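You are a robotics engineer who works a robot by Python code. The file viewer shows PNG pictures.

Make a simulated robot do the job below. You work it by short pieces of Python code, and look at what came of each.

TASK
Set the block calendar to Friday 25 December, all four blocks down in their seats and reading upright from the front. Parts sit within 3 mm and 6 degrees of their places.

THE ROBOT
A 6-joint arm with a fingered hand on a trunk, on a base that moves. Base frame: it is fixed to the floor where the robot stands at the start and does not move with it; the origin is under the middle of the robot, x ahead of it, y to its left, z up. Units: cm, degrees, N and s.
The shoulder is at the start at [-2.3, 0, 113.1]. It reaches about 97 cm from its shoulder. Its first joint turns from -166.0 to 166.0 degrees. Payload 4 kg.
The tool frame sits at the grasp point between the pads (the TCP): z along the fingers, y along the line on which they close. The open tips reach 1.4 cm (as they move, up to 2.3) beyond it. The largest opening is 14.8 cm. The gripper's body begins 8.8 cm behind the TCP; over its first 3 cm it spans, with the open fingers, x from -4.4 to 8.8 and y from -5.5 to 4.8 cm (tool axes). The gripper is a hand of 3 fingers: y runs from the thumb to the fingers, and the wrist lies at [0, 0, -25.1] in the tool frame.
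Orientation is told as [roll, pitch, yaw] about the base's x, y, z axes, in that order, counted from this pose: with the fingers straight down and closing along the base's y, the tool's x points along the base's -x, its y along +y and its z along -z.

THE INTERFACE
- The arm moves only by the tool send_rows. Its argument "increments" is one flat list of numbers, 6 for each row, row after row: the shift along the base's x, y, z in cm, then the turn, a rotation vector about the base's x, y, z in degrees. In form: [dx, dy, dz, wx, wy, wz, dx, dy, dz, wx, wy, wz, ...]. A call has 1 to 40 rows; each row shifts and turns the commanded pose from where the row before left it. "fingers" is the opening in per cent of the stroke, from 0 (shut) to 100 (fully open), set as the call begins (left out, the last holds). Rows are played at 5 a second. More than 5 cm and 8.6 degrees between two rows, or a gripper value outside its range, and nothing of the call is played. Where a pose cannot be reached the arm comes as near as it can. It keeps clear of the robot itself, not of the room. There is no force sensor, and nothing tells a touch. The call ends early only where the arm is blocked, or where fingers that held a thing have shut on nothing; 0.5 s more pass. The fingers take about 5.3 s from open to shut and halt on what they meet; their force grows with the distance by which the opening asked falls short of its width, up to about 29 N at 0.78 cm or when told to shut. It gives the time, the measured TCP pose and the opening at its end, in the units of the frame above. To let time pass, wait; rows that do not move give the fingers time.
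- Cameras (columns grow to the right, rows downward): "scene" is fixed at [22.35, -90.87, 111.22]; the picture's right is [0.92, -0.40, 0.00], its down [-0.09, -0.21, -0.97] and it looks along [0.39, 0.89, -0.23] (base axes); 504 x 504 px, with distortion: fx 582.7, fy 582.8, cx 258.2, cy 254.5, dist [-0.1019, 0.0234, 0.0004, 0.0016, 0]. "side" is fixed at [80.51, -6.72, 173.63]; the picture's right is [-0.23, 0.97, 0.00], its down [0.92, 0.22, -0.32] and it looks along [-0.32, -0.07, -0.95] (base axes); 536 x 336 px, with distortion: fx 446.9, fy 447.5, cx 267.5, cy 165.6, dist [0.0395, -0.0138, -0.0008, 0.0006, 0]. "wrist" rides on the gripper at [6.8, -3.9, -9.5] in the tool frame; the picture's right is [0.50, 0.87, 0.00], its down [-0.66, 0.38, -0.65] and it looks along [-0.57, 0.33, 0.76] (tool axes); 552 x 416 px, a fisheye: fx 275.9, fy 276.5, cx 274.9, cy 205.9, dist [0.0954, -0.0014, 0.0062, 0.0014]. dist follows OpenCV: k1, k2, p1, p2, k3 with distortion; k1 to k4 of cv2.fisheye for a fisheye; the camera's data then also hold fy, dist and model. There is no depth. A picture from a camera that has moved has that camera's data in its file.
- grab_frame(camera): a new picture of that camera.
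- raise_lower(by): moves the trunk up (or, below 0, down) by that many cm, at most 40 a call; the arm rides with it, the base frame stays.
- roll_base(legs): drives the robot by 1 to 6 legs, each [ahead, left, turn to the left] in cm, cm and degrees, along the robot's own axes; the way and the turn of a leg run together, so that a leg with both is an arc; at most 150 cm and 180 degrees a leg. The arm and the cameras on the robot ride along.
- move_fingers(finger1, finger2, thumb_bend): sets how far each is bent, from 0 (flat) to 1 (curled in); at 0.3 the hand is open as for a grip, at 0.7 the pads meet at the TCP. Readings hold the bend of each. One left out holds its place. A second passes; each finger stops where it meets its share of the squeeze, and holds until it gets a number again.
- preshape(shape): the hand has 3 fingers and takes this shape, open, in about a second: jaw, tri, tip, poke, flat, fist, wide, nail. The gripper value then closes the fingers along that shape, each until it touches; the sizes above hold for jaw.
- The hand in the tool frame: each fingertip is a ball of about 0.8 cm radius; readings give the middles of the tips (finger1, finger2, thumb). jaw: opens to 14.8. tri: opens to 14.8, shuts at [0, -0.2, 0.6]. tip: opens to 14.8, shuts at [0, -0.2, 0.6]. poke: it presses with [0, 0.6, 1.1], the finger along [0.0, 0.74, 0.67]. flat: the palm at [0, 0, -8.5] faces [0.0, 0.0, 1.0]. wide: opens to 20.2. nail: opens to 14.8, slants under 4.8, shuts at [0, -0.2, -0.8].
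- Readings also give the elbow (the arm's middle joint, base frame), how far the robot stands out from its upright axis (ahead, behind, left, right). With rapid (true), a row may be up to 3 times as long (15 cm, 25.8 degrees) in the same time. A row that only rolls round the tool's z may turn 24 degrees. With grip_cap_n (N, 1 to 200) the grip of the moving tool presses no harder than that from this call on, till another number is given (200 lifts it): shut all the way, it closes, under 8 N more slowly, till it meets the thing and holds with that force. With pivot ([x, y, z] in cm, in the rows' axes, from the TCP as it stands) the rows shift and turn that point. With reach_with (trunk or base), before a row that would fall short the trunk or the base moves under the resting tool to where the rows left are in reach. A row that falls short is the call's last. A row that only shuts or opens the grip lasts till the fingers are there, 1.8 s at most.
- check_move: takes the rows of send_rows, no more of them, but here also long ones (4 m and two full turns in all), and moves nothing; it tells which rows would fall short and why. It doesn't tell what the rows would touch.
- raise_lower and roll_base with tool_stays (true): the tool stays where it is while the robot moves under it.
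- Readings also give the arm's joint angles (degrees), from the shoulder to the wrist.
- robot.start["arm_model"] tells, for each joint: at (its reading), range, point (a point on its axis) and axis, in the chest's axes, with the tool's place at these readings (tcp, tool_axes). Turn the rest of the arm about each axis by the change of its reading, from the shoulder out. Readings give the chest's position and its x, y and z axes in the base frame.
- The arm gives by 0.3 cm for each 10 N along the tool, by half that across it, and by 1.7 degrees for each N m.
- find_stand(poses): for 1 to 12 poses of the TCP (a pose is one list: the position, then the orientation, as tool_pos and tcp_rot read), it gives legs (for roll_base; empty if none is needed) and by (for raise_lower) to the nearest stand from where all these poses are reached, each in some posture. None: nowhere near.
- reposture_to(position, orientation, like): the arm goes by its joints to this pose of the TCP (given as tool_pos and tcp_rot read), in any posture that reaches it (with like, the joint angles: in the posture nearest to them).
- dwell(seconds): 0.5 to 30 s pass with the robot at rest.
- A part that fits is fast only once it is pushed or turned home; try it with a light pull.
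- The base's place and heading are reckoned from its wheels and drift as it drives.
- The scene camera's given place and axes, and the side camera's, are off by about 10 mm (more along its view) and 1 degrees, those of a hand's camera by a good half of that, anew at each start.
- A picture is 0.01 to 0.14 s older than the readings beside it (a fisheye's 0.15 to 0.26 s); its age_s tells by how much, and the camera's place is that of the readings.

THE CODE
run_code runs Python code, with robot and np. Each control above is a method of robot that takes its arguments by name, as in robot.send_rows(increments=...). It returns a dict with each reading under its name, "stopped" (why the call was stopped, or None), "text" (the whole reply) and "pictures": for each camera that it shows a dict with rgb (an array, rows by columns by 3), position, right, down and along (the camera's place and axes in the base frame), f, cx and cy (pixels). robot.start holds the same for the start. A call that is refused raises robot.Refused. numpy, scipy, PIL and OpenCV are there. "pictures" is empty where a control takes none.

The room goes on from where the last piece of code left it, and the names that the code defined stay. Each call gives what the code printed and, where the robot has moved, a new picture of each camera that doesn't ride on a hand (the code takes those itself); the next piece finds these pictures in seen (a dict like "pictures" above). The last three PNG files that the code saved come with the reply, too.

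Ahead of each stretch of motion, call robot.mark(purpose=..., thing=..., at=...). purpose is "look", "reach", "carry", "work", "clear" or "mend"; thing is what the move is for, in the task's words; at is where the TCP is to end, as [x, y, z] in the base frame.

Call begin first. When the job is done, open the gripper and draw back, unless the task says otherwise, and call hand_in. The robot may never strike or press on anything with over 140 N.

Request:
begin()

```text
The code runs in /workdir/runs/start0.
t: 0.0
tool_pos: [34.91, 19.17, 104.47]
tcp_rot: [0.1, -0.1, -0.1]
finger_gap: 14.78
shape: jaw
bend: [0.3, 0.3, 0.3]
fingertips: [[7.13, 4.07, 0.56], [-7.14, 4.05, 0.53], [-0.01, -8.21, 0.61]]
joint angles: [-28.8, 7.7, 0.0, 115.3, -4.5, 50.7, -58.5]
elbow: [9.91, 3.96, 148.39]
trunk travel left (down, up): [-28.0, 3.7]
robot x, y, heading: [0.1, -0.01, -0.1]
stands out: [43.3, 27.4, 35.8, 26.0]
chest position: [-5.24, 0.06, 113.5]
chest axes: [[0.992, 0.0, -0.1264], [0.0, 1.0, 0.0], [0.1264, 0.0, 0.992]]
at 0 s; pictures: scene, side
```

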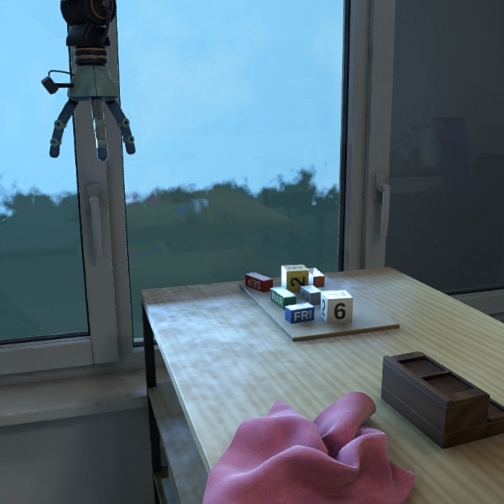

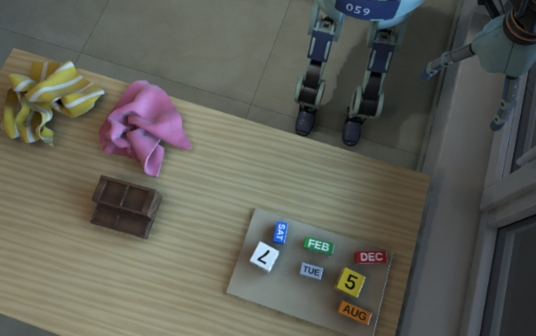

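```python
from PIL import Image
import cv2, json
print(robot.start.keys())
print(robot.start['arm_model'])
P={}
for c in ['scene','side','wrist']:
    r=robot.grab_frame(camera=c)
    P[c]=r['pictures'][c]
    print(c,{k:v for k,v in P[c].items() if k!='rgb'})
def crop(p,box,s,name):
    im=Image.fromarray(p['rgb'] if isinstance(p,dict) else p).crop(box)
    im=im.resize((int(im.width*s),int(im.height*s)),Image.LANCZOS); im.save(name)
crop(P['scene'],(230,245,410,355),6,'a.png')
crop(P['side'],(220,195,410,336),6,'b.png')
crop(P['wrist'],(0,0,552,416),2,'c.png')
```

```text
dict_keys(['stopped', 'text', 't', 'tool_pos', 'tcp_rot', 'finger_gap', 'shape', 'bend', 'fingertips', 'joint angles', 'elbow', 'trunk travel left (down, up)', 'robot x, y, heading', 'stands out', 'chest position', 'chest axes', 'pictures', 'arm_model'])
{'at': [-28.81, 7.69, 0.0, 115.32, -4.52, 50.7, -58.51], 'range': [[-164.0, 164.0], [-84.0, 118.0], [0.0, 0.0], [2.0, 147.0], [-164.0, 164.0], [-115.0, 115.0], [-172.0, 172.0]], 'point': [[3.0, 0.0, -16.75], [3.0, 0.0, 0.0], [4.32, 0.72, 11.13], [10.69, 4.23, 36.59], [20.63, 9.7, 33.76], [37.9, 19.2, 20.96], [38.79, 19.2, 14.01]], 'axis': [[0.0, 0.0, -1.0], [-0.482, 0.8762, 0.0], [0.0, 0.0, 0.0], [-0.482, 0.8762, 0.0], [0.7348, 0.4042, -0.5448], [-0.5181, 0.8528, -0.066], [0.1265, 0.0, -0.992]], 'slides': [False, False, False, False, False, False, False], 'tcp': [41.07, 19.2, -3.91], 'tool_axes': [[-0.992, 0.0001, -0.1265], [0.0001, 1.0, 0.0], [0.1265, 0.0, -0.992]]}
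scene {'position': array([ 22.35, -90.87, 111.22]), 'right': array([ 0.9153, -0.4027,  0.    ]), 'down': array([-0.0924, -0.2099, -0.9734]), 'along': array([ 0.392 ,  0.8909, -0.2293]), 'f': 582.7, 'cx': 258.2, 'cy': 254.5, 'fy': 582.8, 'dist': array([-0.1019,  0.0234,  0.0004,  0.0016,  0.    ]), 'model': 'radial', 'age_s': 0.045}
side {'position': array([ 80.51,  -6.72, 173.63]), 'right': array([-0.2307,  0.973 ,  0.    ]), 'down': array([ 0.9204,  0.2182, -0.3244]), 'along': array([-0.3157, -0.0748, -0.9459]), 'f': 446.9, 'cx': 267.5, 'cy': 165.6, 'fy': 447.5, 'dist': array([ 0.0395, -0.0138, -0.0008,  0.0006,  0.    ]), 'model': 'radial', 'age_s': 0.046}
wrist {'position': array([ 28.24,  15.3 , 113.87]), 'right': array([-4.994e-01,  8.664e-01,  6.000e-04]), 'down': array([0.6562, 0.3779, 0.6531]), 'along': array([ 0.5656,  0.3265, -0.7573]), 'f': 275.9, 'cx': 274.9, 'cy': 205.9, 'fy': 276.5, 'dist': array([ 0.0954, -0.0014,  0.0062,  0.0014]), 'model': 'fisheye', 'age_s': 0.178}
at 0 s; pictures: a.png, b.png, c.png
```

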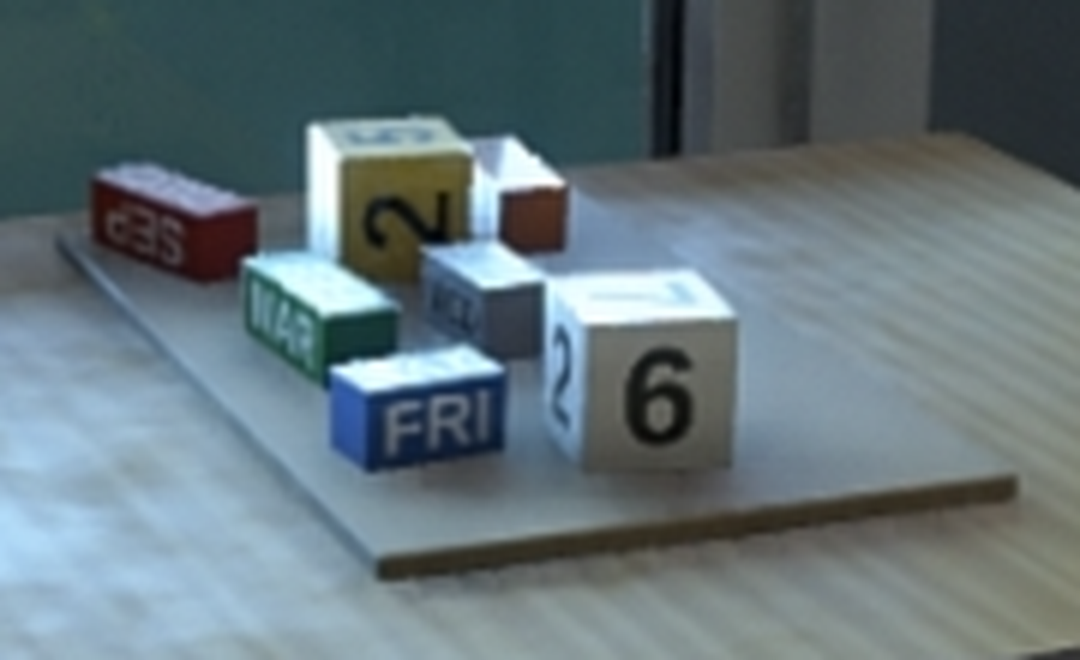

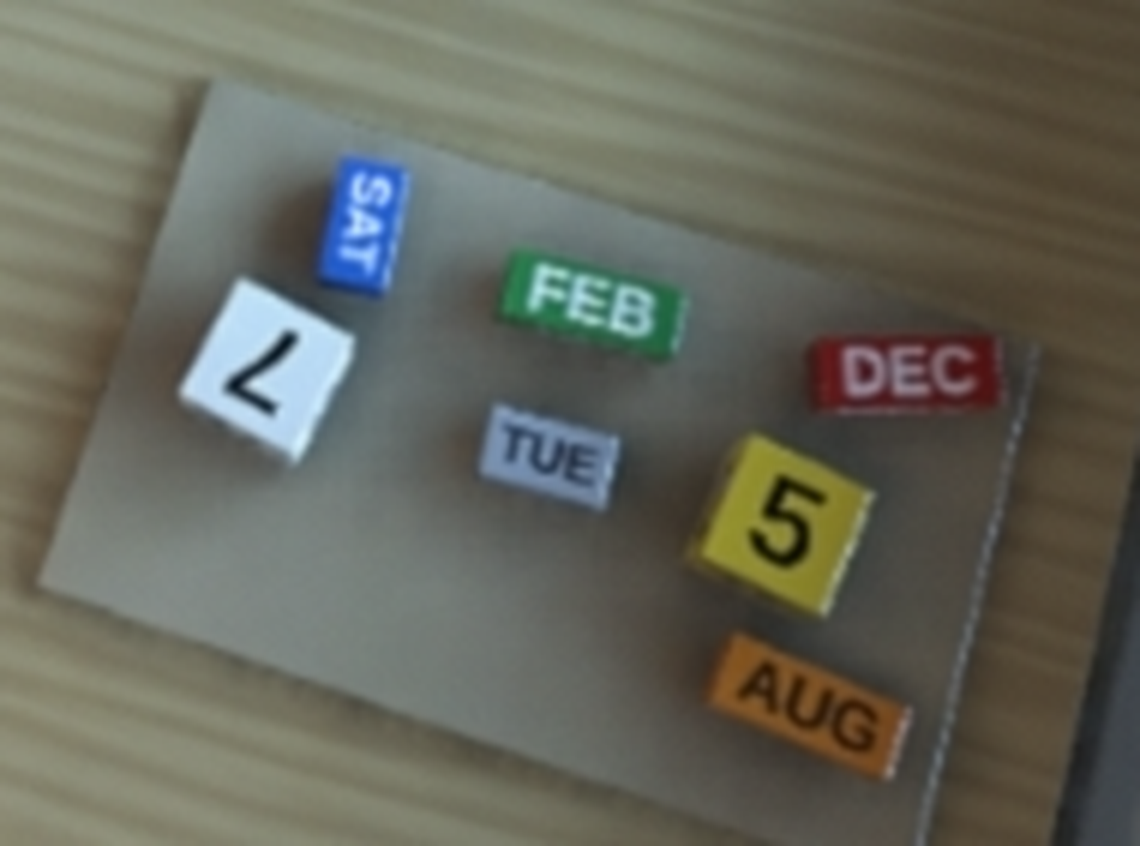

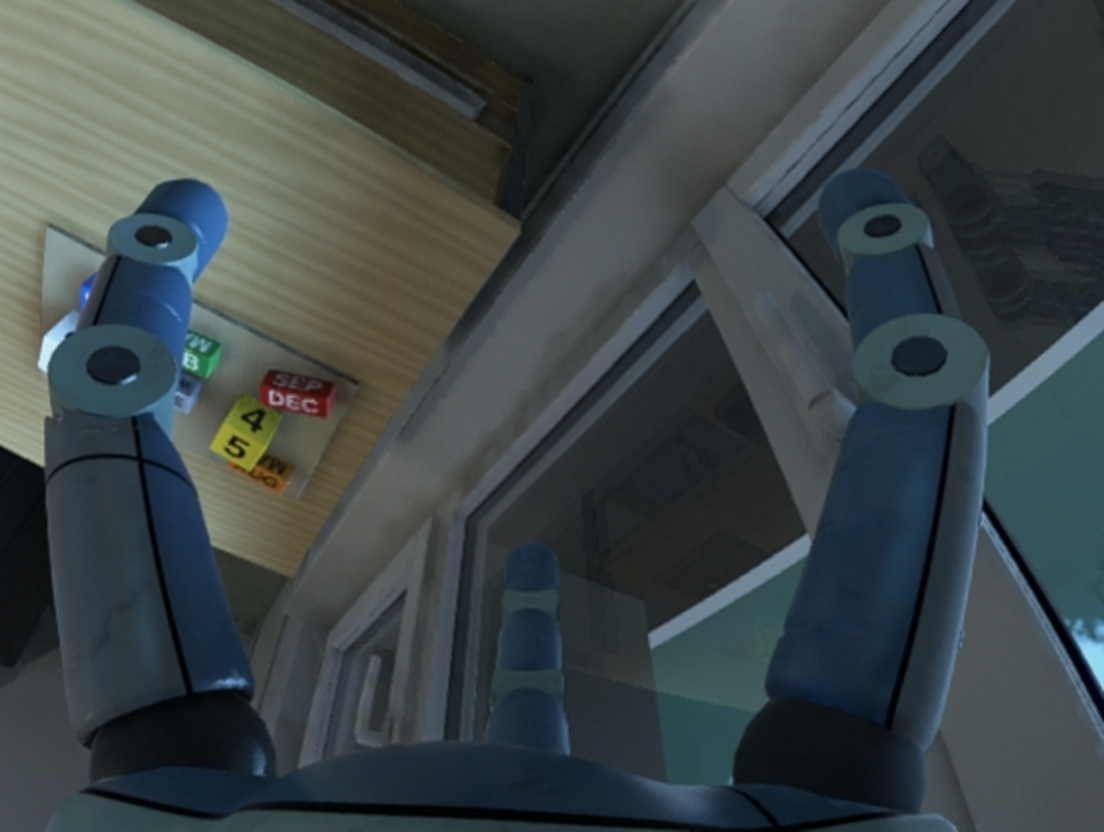

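```python
def avg(c,n=8):
    fr=[robot.grab_frame(camera=c)['pictures'][c] for i in range(n)]
    p=dict(fr[-1]); p['rgb']=np.clip(np.mean([f['rgb'].astype(float) for f in fr],0)+.5,0,255).astype(np.uint8)
    return p
P0={c:avg(c) for c in ['scene','side','wrist']}
def crop(p,box,s,name,g=1.0):
    a=p['rgb'] if isinstance(p,dict) else p
    a=(255*(a/255.)**g).astype(np.uint8)
    im=Image.fromarray(a).crop(box)
    im=im.resize((int(im.width*s),int(im.height*s)),Image.BICUBIC); im.save(name)
crop(P0['scene'],(370,340,504,460),8,'a.png',0.55)
crop(P0['side'],(80,165,170,250),11,'b.png',0.55)
crop(P0['side'],(0,0,536,336),2,'c.png',0.8)
print(np.abs(P0['side']['rgb'].astype(float)-P['side']['rgb']).mean())
```

```text
0.6059601545842217
at 0 s; pictures: a.png, b.png, c.png
```

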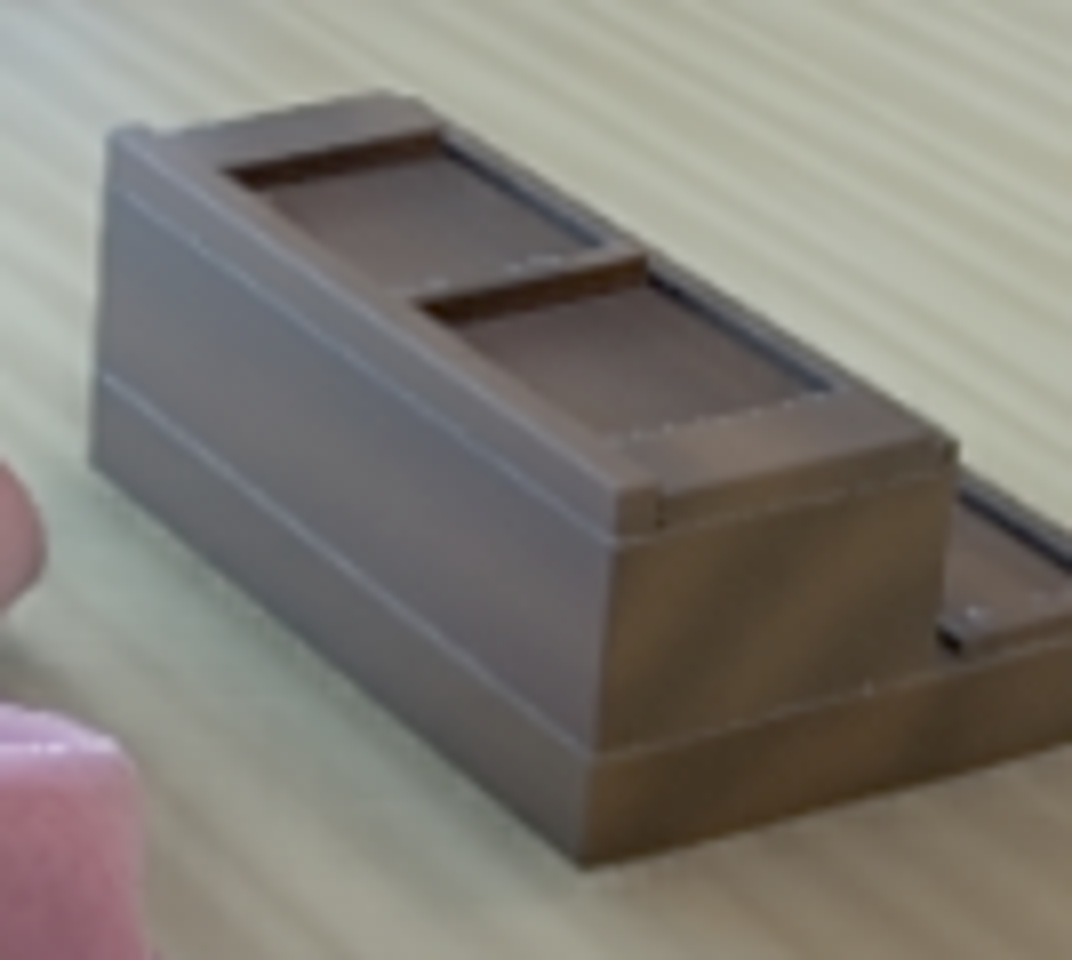

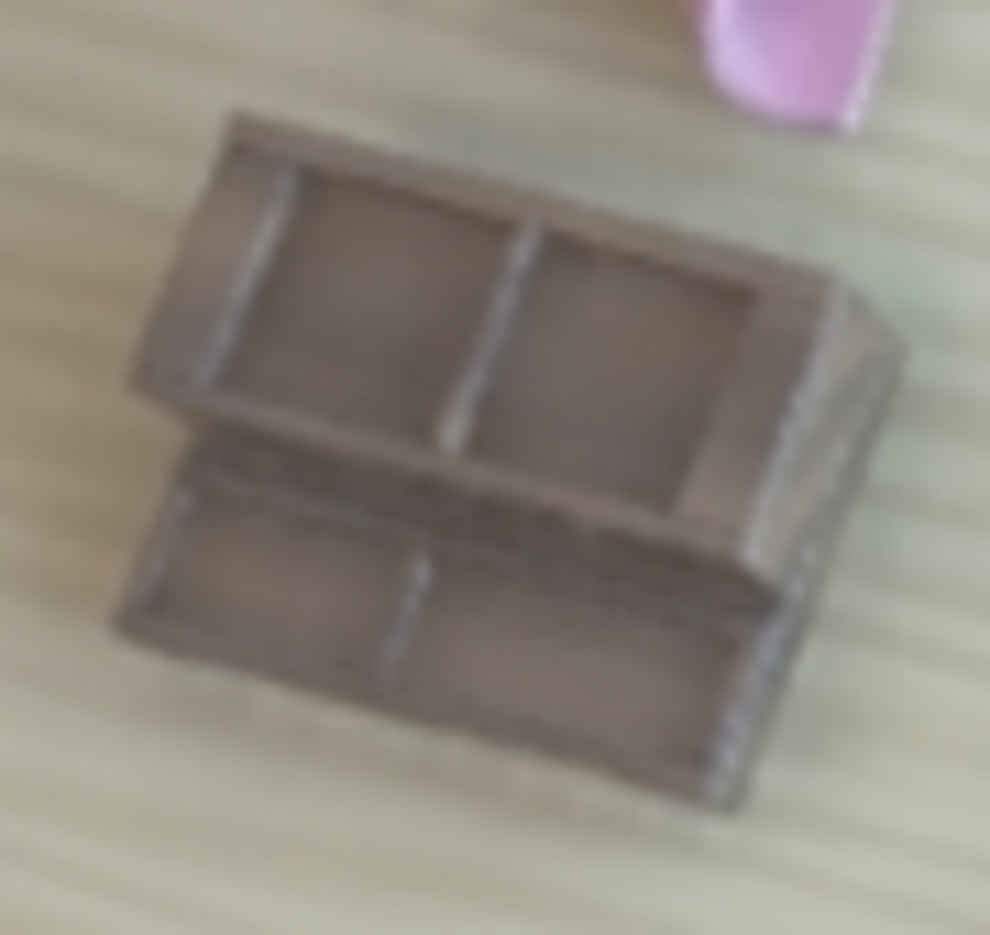

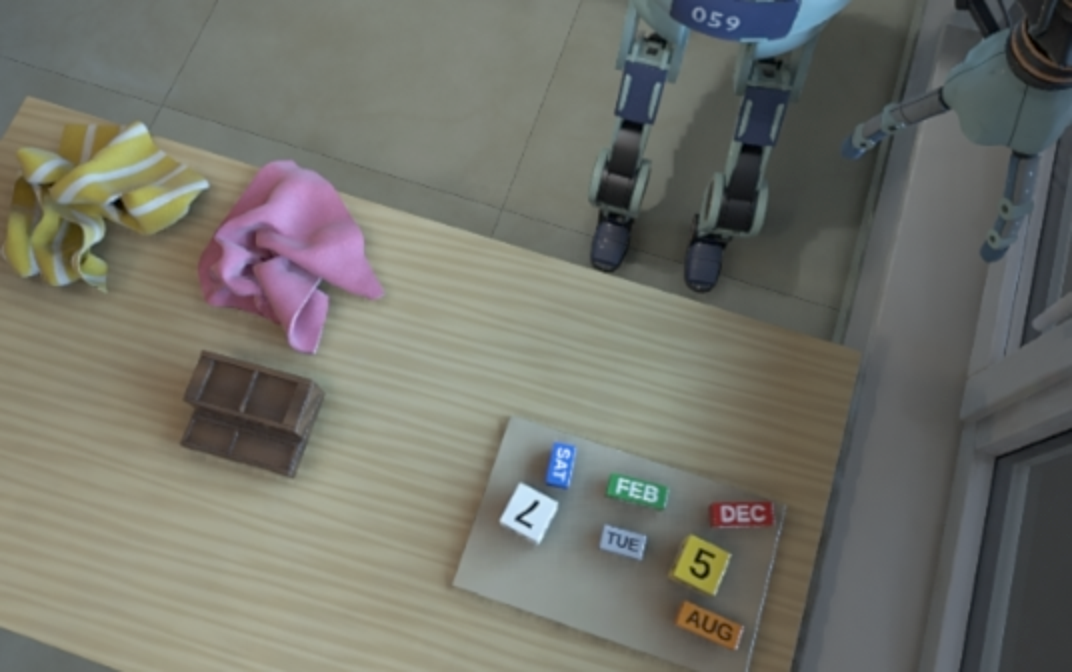

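```python
from scipy.spatial.transform import Rotation as Rot
from scipy.optimize import least_squares
np.set_printoptions(precision=2,suppress=True,linewidth=150)
def Kmat(p): return np.array([[p['f'],0,p['cx']],[0,p['fy'],p['cy']],[0,0,1.]])
def Rcam(p): 
    M=np.array([p['right'],p['down'],p['along']],float)
    u,s,vt=np.linalg.svd(M); return u@vt
def projc(p,Xc):
    Xc=np.atleast_2d(Xc); d=p['dist']
    if p['model']=='fisheye':
        r=np.hypot(Xc[:,0],Xc[:,1])+1e-12; th=np.arctan2(r,Xc[:,2])
        td=th*(1+d[0]*th**2+d[1]*th**4+d[2]*th**6+d[3]*th**8)
        x=Xc[:,0]/r*td; y=Xc[:,1]/r*td
    else:
        a=Xc[:,0]/Xc[:,2]; b=Xc[:,1]/Xc[:,2]; r2=a*a+b*b
        k=1+d[0]*r2+d[1]*r2**2+d[4]*r2**3
        x=a*k+2*d[2]*a*b+d[3]*(r2+2*a*a); y=b*k+d[2]*(r2+2*b*b)+2*d[3]*a*b
    return np.stack([x*p['f']+p['cx'],y*p['fy']+p['cy']],1)
def proj(p,X):
    return projc(p,(np.atleast_2d(X)-p['position'])@Rcam(p).T)
def ray(p,uv):
    uv=np.array(uv,float).reshape(-1,1,2)
    if p['model']=='fisheye': n=cv2.fisheye.undistortPoints(uv,Kmat(p),np.array(p['dist'],float))
    else: n=cv2.undistortPoints(uv,Kmat(p),np.array(p['dist'],float))
    n=n.reshape(-1,2); v=np.c_[n,np.ones(len(n))]@Rcam(p)
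    return v/np.linalg.norm(v,axis=1)[:,None]
def onz(p,uv,z):
    v=ray(p,uv); return p['position']+v*((z-p['position'][2])/v[:,2])[:,None]
def tri(obs):
    A=np.zeros((3,3));b=np.zeros(3)
    for p,uv in obs:
        v=ray(p,uv)[0];M=np.eye(3)-np.outer(v,v);A+=M;b+=M@p['position']
    X=np.linalg.solve(A,b)
    return X,[float(np.round(np.linalg.norm(np.cross(X-p['position'],ray(p,uv)[0])),2)) for p,uv in obs]
def uc(box,s): return lambda x,y:(box[0]+x/s-0.5,box[1]+y/s-0.5)
sH=uc((370,340),8); dH=uc((80,165),11); sB=uc((230,245),6); dB=uc((220,195),6); w0=uc((0,0),2)
S,D,W=P0['scene'],P0['side'],P0['wrist']
for n,a,b in [('top back -y',sH(617,490),dH(235,113)),('top back +y',sH(110,130),dH(838,275)),('top front -y',sH(958,440),dH(128,385)),('top front +y',sH(405,93),dH(745,560)),('bot back +y',sH(90,462),dH(908,350))]:
    print(n,tri([(S,a),(D,b)]))
for n,a,b,c in [('mat --',sB(380,560),dB(213,78),w0(48,226)),('mat -+',sB(57,232),dB(1036,345),w0(357,384)),('mat +-',sB(1017,477),dB(40,585),None),
  ('white1',sB(584,324),dB(243,278),None),('white2',sB(738,316),dB(180,397),None),('white3',sB(696,270),dB(295,465),None),('white4',sB(545,277),dB(356,342),None),
  ('yel1',sB(342,156),dB(750,434),None),('yel2',sB(472,150),dB(700,560),w0(211,452)),('yel3',sB(440,116),dB(828,616),w0(249,471)),('yel4',sB(308,124),dB(875,490),None),
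  ('blue1',sB(364,390),dB(342,155),None),('blue2',sB(506,372),dB(318,284),None),('red1',sB(208,218),dB(818,338),None),('red2',sB(257,206),dB(820,413),w0(260,404))]:
    print(n,tri([(S,a),(D,b)]), tri([(S,a),(D,b),(W,c)]) if c else '')
print(tri([(S,(142,290)),(D,(430,175)),(W,w0(520,224))]))
```

```text
top back -y (array([ 61.13, -48.53,  82.87]), [1.01, 1.01])
top back +y (array([ 61.79, -36.19,  83.08]), [1.15, 1.15])
top front -y (array([ 66.65, -48.89,  82.49]), [1.09, 1.09])
top front +y (array([ 67.35, -36.33,  82.71]), [1.14, 1.14])
bot back +y (array([ 61.78, -36.13,  77.51]), [1.19, 1.19])
mat -- (array([ 59.95, -15.34,  78.44]), [1.35, 1.35]) (array([ 59.56, -15.24,  77.68]), [1.8, 1.08, 0.95])
mat -+ (array([62.94, 14.75, 79.1 ]), [1.57, 1.57]) (array([62.35, 15.01, 77.99]), [2.24, 1.27, 1.43])
mat +- (array([ 78.45, -17.1 ,  78.32]), [1.47, 1.47]) 
white1 (array([ 67.46, -12.41,  82.92]), [1.41, 1.41]) 
white2 (array([ 71.69, -13.53,  82.86]), [1.35, 1.35]) 
white3 (array([72.98, -9.3 , 82.87]), [1.37, 1.37]) 
white4 (array([68.66, -8.21, 82.95]), [1.4, 1.4]) 
yel1 (array([68.77,  5.04, 83.36]), [1.52, 1.52]) 
yel2 (array([72.99,  4.18, 83.25]), [1.46, 1.46]) (array([72.74,  4.49, 82.26]), [1.94, 1.23, 1.05])
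yel3 (array([73.9 ,  8.38, 83.35]), [1.63, 1.63]) (array([73.54,  8.56, 82.29]), [2.14, 1.42, 1.22])
yel4 (array([69.61,  9.29, 83.34]), [1.55, 1.55]) 
blue1 (array([ 62.17, -10.05,  81.1 ]), [1.31, 1.31]) 
blue2 (array([66.66, -9.87, 80.91]), [1.29, 1.29]) 
red1 (array([64.91,  6.98, 81.35]), [1.63, 1.63]) 
red2 (array([67.14,  7.58, 81.26]), [1.4, 1.4]) (array([66.68,  7.74, 80.24]), [1.98, 1.15, 1.25])
(array([43.38, 20.82, 77.67]), [2.54, 1.25, 1.7])
at 0 s; pictures: none, as the robot has not moved
```

```python
for n,uv,zs in [('toeR',(304,135),[3]),('toeL',(351,146),[3]),('kneeR',(308,106),[25,35,45]),('kneeL',(366,118),[25,35,45]),('pelvis',(366,20),[70,80,90]),('belly',(380,28),[70,80,90])]:
    print(n,[onz(D,uv,z)[0] for z in zs])
for n,uv in [('edge',(14,49)),('edge',(200,105)),('edge',(430,175)),('far',(0,313)),('far',(80,334)),('end',(398,334))]:
    print(n,onz(D,uv,76.5))
R0=np.diag([-1.,1,-1])
def Rtool(rpy): return Rot.from_euler('xyz',rpy,degrees=True).as_matrix()@R0
def rpy_of(R): return Rot.from_matrix(R@R0.T).as_euler('xyz',degrees=True)
def Rx(a): return Rot.from_euler('x',a,degrees=True).as_matrix()
def Ry(a): return Rot.from_euler('y',a,degrees=True).as_matrix()
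def Rz(a): return Rot.from_euler('z',a,degrees=True).as_matrix()
G=Rz(90)@R0   # thumb toward +x
print(G)
def pose(p,R): return [float(v) for v in list(p)+list(rpy_of(R))]
poses=[pose([65.5,10,81],Rz(15)@Ry(-65)@G),pose([71,-39.5,79],Ry(25)@G),pose([71,7,82],Rz(-12)@Ry(-65)@G),pose([66,-39.5,84],Ry(25)@G)]
print(robot.find_stand(poses=poses))
crop(P0['scene'],(30,40,150,170),7,'a.png',0.7)
crop(P0['side'],(410,0,536,140),7,'b.png',0.6)
crop(P0['wrist'],(10,100,200,270),6,'c.png',0.8)
```

```text
toeR [array([ 7.11, -8.63,  3.  ])]
toeL [array([ 7.46, 11.06,  3.  ])]
kneeR [array([ 4.95, -9.32, 25.  ]), array([10.03, -9.15, 35.  ]), array([15.12, -8.97, 45.  ])]
kneeL [array([ 4.86, 12.18, 25.  ]), array([ 9.95, 10.9 , 35.  ]), array([15.04,  9.63, 45.  ])]
pelvis [array([-1.25,  1.62, 70.  ]), array([ 6.64,  0.81, 80.  ]), array([14.53,  0.01, 90.  ])]
belly [array([ 0.43,  5.74, 70.  ]), array([ 8.16,  4.53, 80.  ]), array([15.89,  3.33, 90.  ])]
edge [[ 32.88 -82.85  76.5 ]]
edge [[ 36.87 -33.75  76.5 ]]
edge [[41.79 21.99 76.5 ]]
far [[ 91.59 -60.17  76.5 ]]
far [[ 91.74 -42.94  76.5 ]]
end [[76.99 19.54 76.5 ]]
[[-0. -1.  0.]
 [-1.  0.  0.]
 [ 0.  0. -1.]]
{'stopped': None, 'text': 'legs: None\nby: None', 'legs': None, 'by': None, 'pictures': {}}
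at 0 s; pictures: scene, side, a.png, b.png, c.png
```

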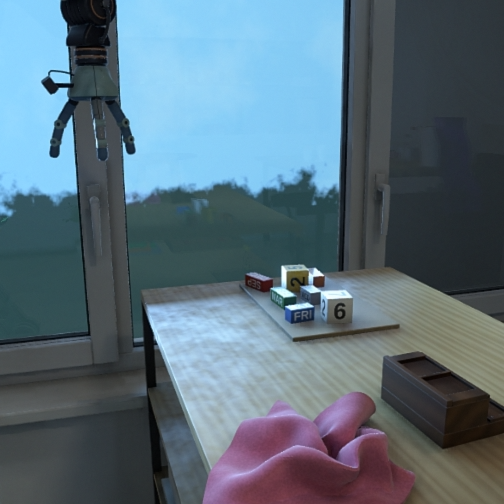

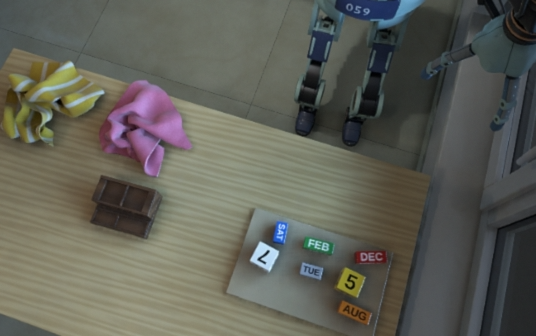

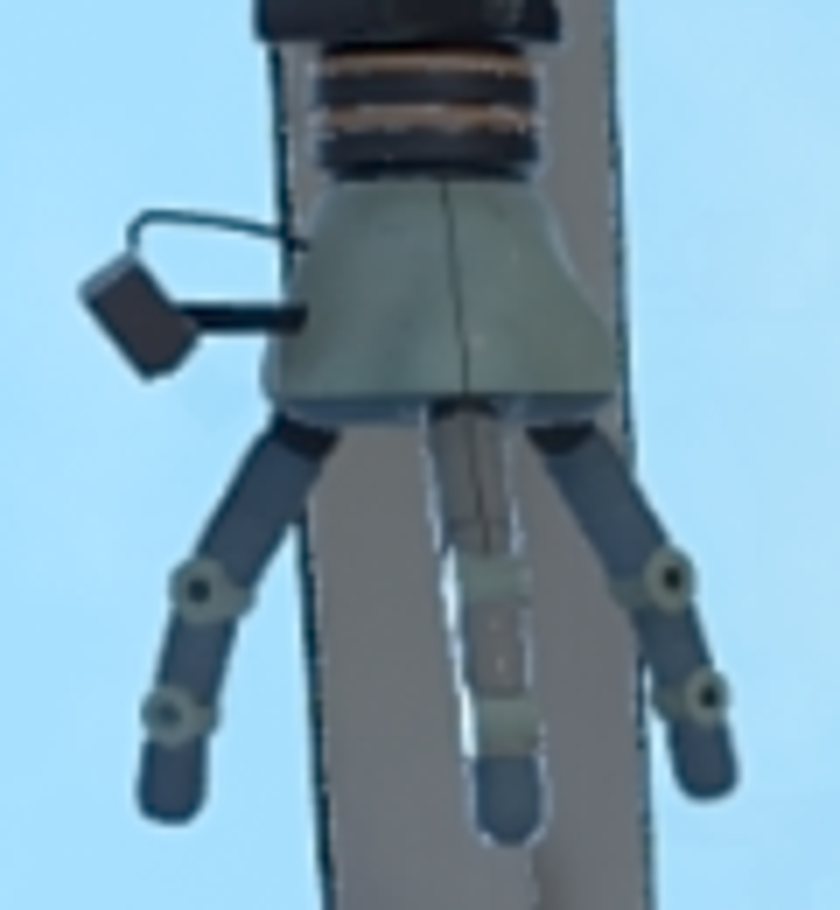

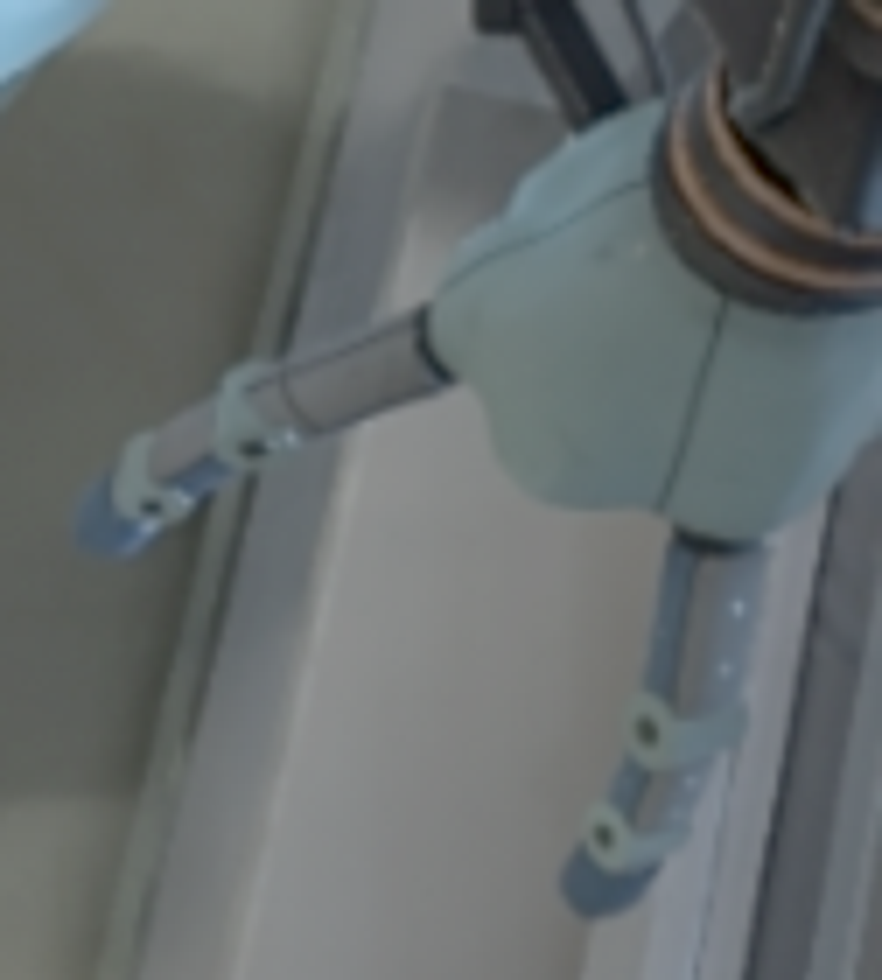

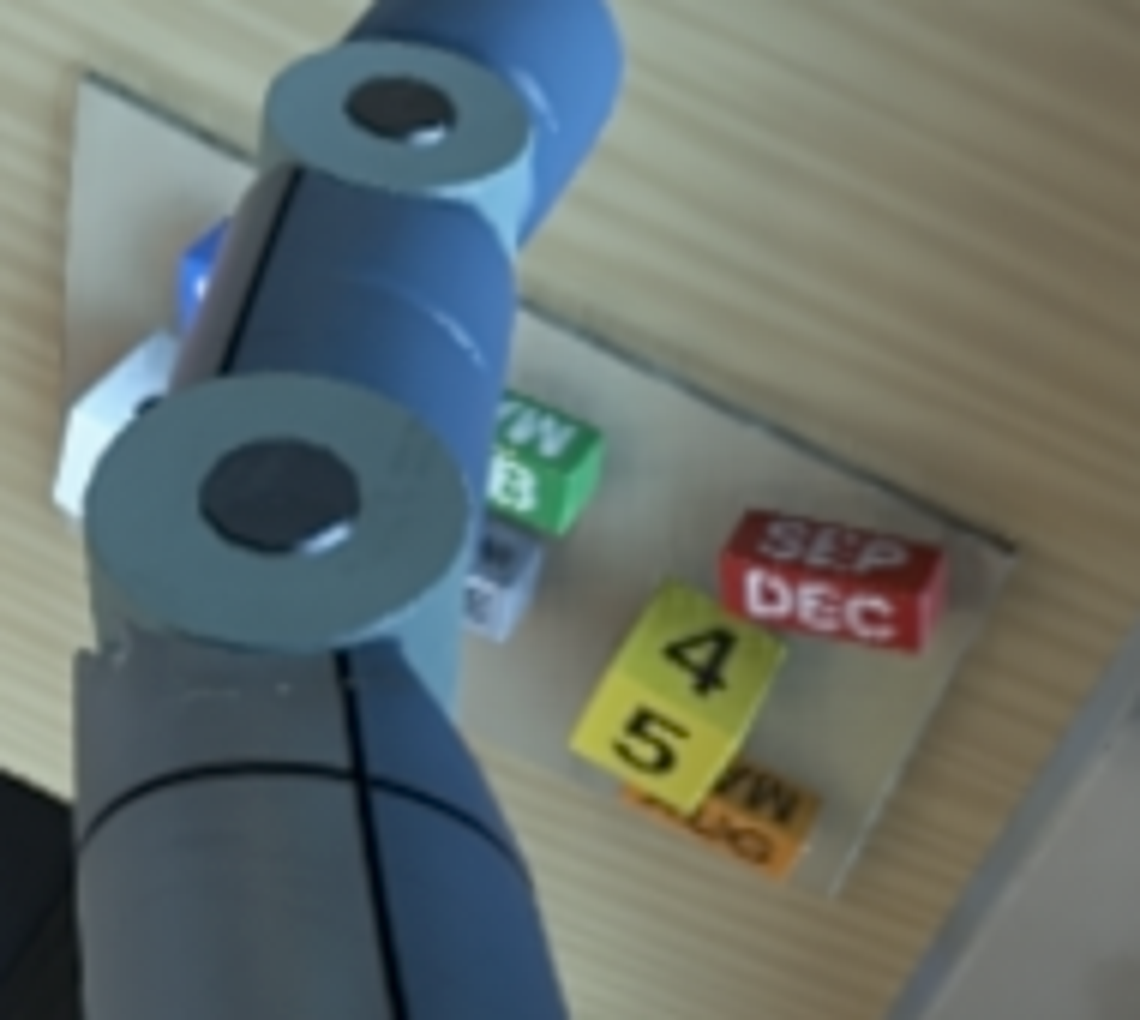

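```python
AM=robot.start['arm_model']; JI=[0,1,3,4,5,6]
q0=np.array(AM['at'])[JI]; PT=np.array(AM['point'])[JI]; AX=np.array(AM['axis'])[JI]; AX/=np.linalg.norm(AX,axis=1)[:,None]; RG=np.array(AM['range'])[JI]
T0p=np.array(AM['tcp']); T0R=np.array(AM['tool_axes']).T
def fk(q,cp,cR,full=False):
    R=np.eye(3);t=np.zeros(3);pts=[]
    for i in range(6):
        pts.append(cp+cR@(R@PT[i]+t))
        Ri=cv2.Rodrigues(AX[i]*np.radians(q[i]-q0[i]))[0]
        t=t+R@(PT[i]-Ri@PT[i]);R=R@Ri
    p=cp+cR@(R@T0p+t);Rt=cR@R@T0R
    return (p,Rt,pts) if full else (p,Rt)
def ik(p,R,cp,cR,qi):
    def f(q):
        a,B=fk(q,cp,cR); return np.r_[a-p,20*Rot.from_matrix(B@R.T).as_rotvec()]
    s=least_squares(f,np.clip(qi,RG[:,0]+.01,RG[:,1]-.01),bounds=(RG[:,0],RG[:,1]))
    return s.x,np.linalg.norm(s.fun)
cp0=np.array(robot.start['chest position']);cR0=np.array(robot.start['chest axes']).T
print(fk(q0,cp0,cR0,True))
print(np.linalg.norm(PT[2]-PT[1]),np.linalg.norm(PT[4]-PT[2]))
for i,ps in enumerate(poses): print(i,robot.find_stand(poses=[ps])['text'])
for t in [0,10,20,30,45]: print(t,robot.find_stand(poses=[pose([70,-39.5,79],Ry(t)@G)])['text'])
# first bundle fit
obs={'h1':{'S':sH(617,490),'D':dH(235,113)},'h2':{'S':sH(110,130),'D':dH(838,275)},'h3':{'S':sH(958,440),'D':dH(128,385)},'h4':{'S':sH(405,93),'D':dH(745,560)},'h5':{'S':sH(90,462),'D':dH(908,350)},
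'm1':{'S':sB(380,560),'D':dB(213,78),'W':w0(48,227)},'m2':{'S':sB(57,232),'D':dB(1036,345),'W':w0(358,384)},'m3':{'S':sB(1017,477),'D':dB(40,585)},
'w1':{'S':sB(584,324),'D':dB(243,278)},'w2':{'S':sB(738,316),'D':dB(180,397),'W':w0(38,365)},'w3':{'S':sB(696,270),'D':dB(295,465)},'w4':{'S':sB(545,277),'D':dB(356,342)},
'y1':{'S':sB(342,156),'D':dB(750,434),'W':w0(222,424)},'y2':{'S':sB(472,150),'D':dB(700,560),'W':w0(210,448)},'y3':{'S':sB(440,116),'D':dB(828,616),'W':w0(251,471)},'y4':{'S':sB(308,124),'D':dB(875,490),'W':w0(266,445)},
'r1':{'S':sB(208,218),'D':dB(818,338),'W':w0(261,386)},'r2':{'S':sB(257,206),'D':dB(820,413),'W':w0(260,403)},'r3':{'S':sB(93,175),'D':dB(1000,335),'W':w0(329,398)},'t':{'S':(142,290),'D':(430,175),'W':w0(520,224)}}
hS=uc((30,40),7);hD=uc((410,0),7)
tp=np.array(robot.start['tool_pos']);tR=Rtool(robot.start['tcp_rot']);tips=tp+np.array(robot.start['fingertips'])@tR.T
known=[(tips[0],'S',hS(171,790)),(tips[1],'S',hS(704,766)),(tips[2],'S',hS(508,808)),(tips[2],'D',hD(117,515)),(tips[1],'D',hD(604,876))]
def adj(p,d):
    q=dict(p);q['position']=p['position']+d[:3];R=Rcam(p)@Rot.from_rotvec(np.radians(d[3:])).as_matrix().T
    q['right'],q['down'],q['along']=R;return q
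C0={'S':S,'D':D,'W':W};names=list(obs)
X0=np.array([tri([(C0[c],uv) for c,uv in obs[n].items()])[0] for n in names])
def f(x):
    C={c:adj(C0[c],x[6*i:6*i+6]) for i,c in enumerate('SDW')};X=x[18:].reshape(-1,3);r=[x[:12]/1.0,x[12:18]/0.5]
    for n,Xn in zip(names,X):
        for c,uv in obs[n].items(): r.append((proj(C[c],Xn)[0]-uv)/0.5)
    for Xn,c,uv in known: r.append((proj(C[c],Xn)[0]-uv)/0.8)
    for Xn,uv in zip(tips,[w0(862,212),w0(531,568),w0(186,220)]): r.append((proj(C['W'],Xn)[0]-uv)/1.5)
    for g in [['h1','h2'],['h3','h4'],['m1','m2','m3'],['w1','w2','w3','w4','y1','y2','y3','y4'],['h5','t']]:
        z=np.array([X[names.index(k),2] for k in g]);r.append((z-z.mean())/0.05)
    return np.concatenate(r)
s=least_squares(f,np.r_[np.zeros(18),X0.ravel()]);print(s.x[:18].reshape(3,6),np.sqrt(np.mean(s.fun**2)))
for n,X in zip(names,s.x[18:].reshape(-1,3)):print(n,X)
S1,D1,W1=[adj(C0[c],s.x[6*i:6*i+6]) for i,c in enumerate('SDW')];ba0=s.x.copy()
for uv in [(14,49),(200,105),(430,175)]: print(onz(D1,uv,s.x[-1]))
```

```text
(array([ 35.01,  19.26, 104.43]), array([[-1.,  0.,  0.],
       [ 0.,  1.,  0.],
       [-0., -0., -1.]]), [array([-4.38,  0.06, 96.5 ]), array([ -2.26,   0.06, 113.12]), array([  9.99,   4.29, 148.45]), array([ 19.49,   9.76, 144.38]), array([ 35.01,  19.26, 129.5 ]), array([ 35.01,  19.26, 122.49])])
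37.62787663421895 34.76754089664669
0 legs: [[0.0, 7.5, 0.0]]
by: 0.0
1 legs: [[120.0, -60.0, 0.0]]
by: 0.0
2 legs: []
by: 0.0
3 legs: [[120.0, -52.5, 0.0]]
by: 0.0
0 legs: [[7.5, -30.0, 0.0]]
by: 0.0
10 legs: [[120.0, -52.5, 0.0]]
by: 0.0
20 legs: [[120.0, -52.5, 0.0]]
by: 0.0
30 legs: [[120.0, -60.0, 0.0]]
by: 0.0
45 legs: [[120.0, -52.5, 0.0]]
by: 0.0
[[-1.   -0.93 -0.01 -0.6   0.59  1.21]
 [-0.28  0.74 -0.29 -0.49 -0.51  0.09]
 [-0.15  0.5   0.38  0.58  0.36  0.  ]] 0.6563626419340349
h1 [ 60.68 -48.53  81.43]
h2 [ 61.15 -36.03  81.44]
h3 [ 66.33 -48.85  81.06]
h4 [ 66.81 -36.09  81.08]
h5 [ 61.17 -35.98  75.65]
m1 [ 59.02 -14.81  76.31]
m2 [61.61 15.92 76.34]
m3 [ 77.86 -16.51  76.31]
w1 [ 66.57 -11.84  80.89]
w2 [ 70.83 -12.97  80.87]
w3 [72.14 -8.62 80.87]
w4 [67.73 -7.55 80.88]
y1 [67.75  6.02 80.94]
y2 [71.99  5.17 80.89]
y3 [72.88  9.47 80.9 ]
y4 [68.48 10.31 80.9 ]
r1 [63.78  8.06 78.87]
r2 [65.96  8.48 78.82]
r3 [62.12 14.05 78.88]
t [42.28 21.82 75.6 ]
[[ 33.17 -83.69  75.6 ]]
[[ 37.29 -34.04  75.6 ]]
[[42.32 21.85 75.6 ]]
at 0 s; pictures: scene, side
```

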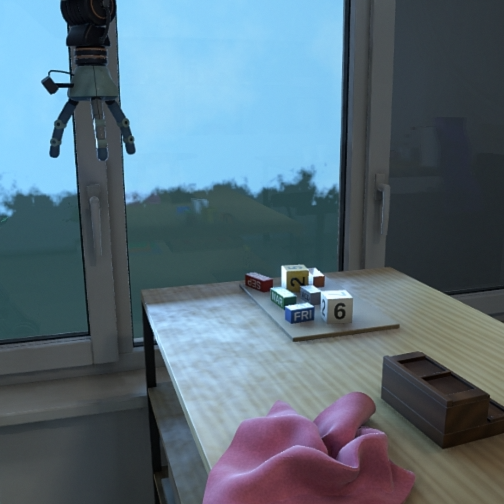

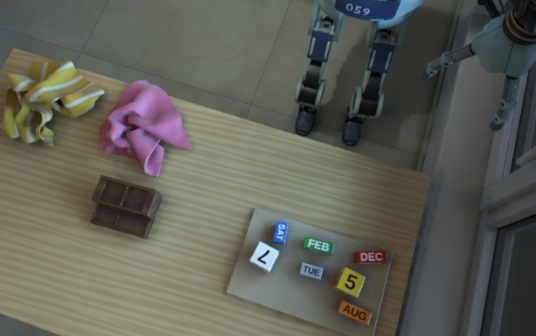

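```python
for n,uv,zs in [('toeR',(304,135),[3]),('toeL',(351,146),[3]),('kneeR',(308,106),[25,35,45]),('kneeL',(366,118),[25,35,45]),('pelvis',(366,20),[70,80,90]),('belly',(380,28),[70,80,90])]:
    print(n,[onz(D1,uv,z)[0] for z in zs])
def chest(b): return Rz(b[2])@cp0+np.array([b[0],b[1],0]),Rz(b[2])@cR0
def allik(p,R,cp,cR):
    out=[]
    az=-np.degrees(np.arctan2(*(cR.T@(p-cp))[[1,0]]))
    for j4,j5 in [(0,60),(0,-60),(120,60),(-120,60),(120,-60),(-120,-60)]:
        for j6 in [-110,110]:
            q,e=ik(p,R,cp,cR,np.array([az,50,80,j4,j5,j6.]))
            if e<0.05 and not any(np.abs(q-o).max()<2 for o in out): out.append(q)
    return out
off=np.array([0,2.3,1.3])
def tcp_for(c,R,off): return np.array(c)-R@off
for b in [(17,-20,0),(17,-28,0),(15,-52,0)]:
    cp,cR=chest(b);print('base',b)
    for n,c,R in [('redpick',(64,11.3,77.6),Rz(15)@Ry(-68)@G),('redplace',(68.3,-39.6,78.3),Rz(-2)@Ry(22)@G),('yelpick',(70.3,7.7,78.7),Rz(-11)@Ry(-68)@G),('yelplace',(63.9,-39.8,83),Rz(-2)@Ry(22)@G),
                  ('bluepick',(63.5,-8,77.6),Rz(-90)@Ry(15)@G),('blueplace',(68.1,-47.4,78.3),Rz(-2)@Ry(15)@G)]:
        print(n,[np.round(q) for q in allik(tcp_for(c,R,off),R,cp,cR)])
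```

```text
Traceback (most recent call last):
  File "code6", line 10
    q,e=ik(p,R,cp,cR,np.array([az,50,80,j4,j5,j6.]))
                                                 ^
SyntaxError: invalid syntax
at 0 s; pictures: none, as the robot has not moved
```

```python
for n,uv,zs in [('toeR',(304,135),[3]),('toeL',(351,146),[3]),('kneeR',(308,106),[25,35,45]),('kneeL',(366,118),[25,35,45]),('pelvis',(366,20),[70,80,90]),('belly',(380,28),[70,80,90])]:
    print(n,[onz(D1,uv,z)[0] for z in zs])
def chest(b): return Rz(b[2])@cp0+np.array([b[0],b[1],0]),Rz(b[2])@cR0
def allik(p,R,cp,cR):
    out=[]
    az=-np.degrees(np.arctan2(*(cR.T@(p-cp))[[1,0]]))
    for j4,j5 in [(0,60),(0,-60),(120,60),(-120,60),(120,-60),(-120,-60)]:
        for j6 in [-110,110]:
            q,e=ik(p,R,cp,cR,np.array([az,50,80,j4,j5,j6],float))
            if e<0.05 and not any(np.abs(q-o).max()<2 for o in out): out.append(q)
    return out
off=np.array([0,2.3,1.3])
def tcp_for(c,R,off): return np.array(c)-R@off
for b in [(17,-20,0),(17,-28,0),(15,-52,0)]:
    cp,cR=chest(b);print('base',b)
    for n,c,R in [('redpick',(64,11.3,77.6),Rz(15)@Ry(-68)@G),('redplace',(68.3,-39.6,78.3),Rz(-2)@Ry(22)@G),('yelpick',(70.3,7.7,78.7),Rz(-11)@Ry(-68)@G),('yelplace',(63.9,-39.8,83),Rz(-2)@Ry(22)@G),
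                  ('bluepick',(63.5,-8,77.6),Rz(-90)@Ry(15)@G),('blueplace',(68.1,-47.4,78.3),Rz(-2)@Ry(15)@G)]:
        print(n,[np.round(q) for q in allik(tcp_for(c,R,off),R,cp,cR)])
```

```text
toeR [array([ 8.72, -9.44,  3.  ])]
toeL [array([ 9.11, 10.13,  3.  ])]
kneeR [array([ 6.45, -9.95, 25.  ]), array([11.42, -9.68, 35.  ]), array([16.4 , -9.41, 45.  ])]
kneeL [array([ 6.42, 11.39, 25.  ]), array([11.39, 10.22, 35.  ]), array([16.37,  9.05, 45.  ])]
pelvis [array([ 0.21,  1.27, 70.  ]), array([ 7.95,  0.56, 80.  ]), array([15.7 , -0.14, 90.  ])]
belly [array([ 1.89,  5.34, 70.  ]), array([ 9.47,  4.25, 80.  ]), array([17.05,  3.15, 90.  ])]
base (17, -20, 0)
redpick [array([ -41.,   61.,  118., -154.,   75.,   -2.])]
redplace [array([ 17.,  71.,  45.,  -4.,  79., 166.])]
yelpick [array([ -43.,   62.,  103., -123.,   66.,  -12.]), array([-43.,  62., 103.,  57., -67., 168.])]
yelplace [array([ 18.,  58.,  65.,  -4.,  71., 165.])]
bluepick [array([  -3.,   45.,  105.,   35.,   26., -119.]), array([  -3.,   45.,  105., -145.,  -26.,   61.])]
blueplace [array([ 24.,  69.,  47.,  -3.,  71., 159.])]
base (17, -28, 0)
redpick [array([ -49.,   63.,  108., -144.,   68.,   -7.])]
redplace []
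yelpick [array([ -49.,   66.,   90., -112.,   64.,  -21.]), array([-49.,  66.,  90.,  68., -64., 159.])]
yelplace [array([ 11.,  54.,  72.,  -2.,  68., 172.])]
bluepick [array([ -12.,   46.,  102.,   33.,   25., -108.]), array([ -12.,   46.,  102., -147.,  -25.,   72.])]
blueplace [array([ 17.,  63.,  60.,  -2.,  65., 166.])]
base (15, -52, 0)
redpick [array([ -61.,   82.,   52., -111.,   49.,  -46.]), array([-61.,  82.,  52.,  69., -49., 134.])]
redplace [array([ -10.,   71.,   45.,    3.,   79., -169.])]
yelpick []
yelplace [array([ -10.,   57.,   66.,    4.,   71., -169.])]
bluepick [array([-34.,  59.,  73.,  15.,  35., -68.])]
blueplace []
at 0 s; pictures: none, as the robot has not moved
```

```python
crop(P0['scene'],(120,270,300,504),4,'a.png',0.45)
crop(P0['wrist'],(60,0,300,140),4.5,'b.png',0.45)
crop(P0['side'],(270,0,440,170),6,'c.png',0.6)
```

```text
at 0 s; pictures: a.png, b.png, c.png
```

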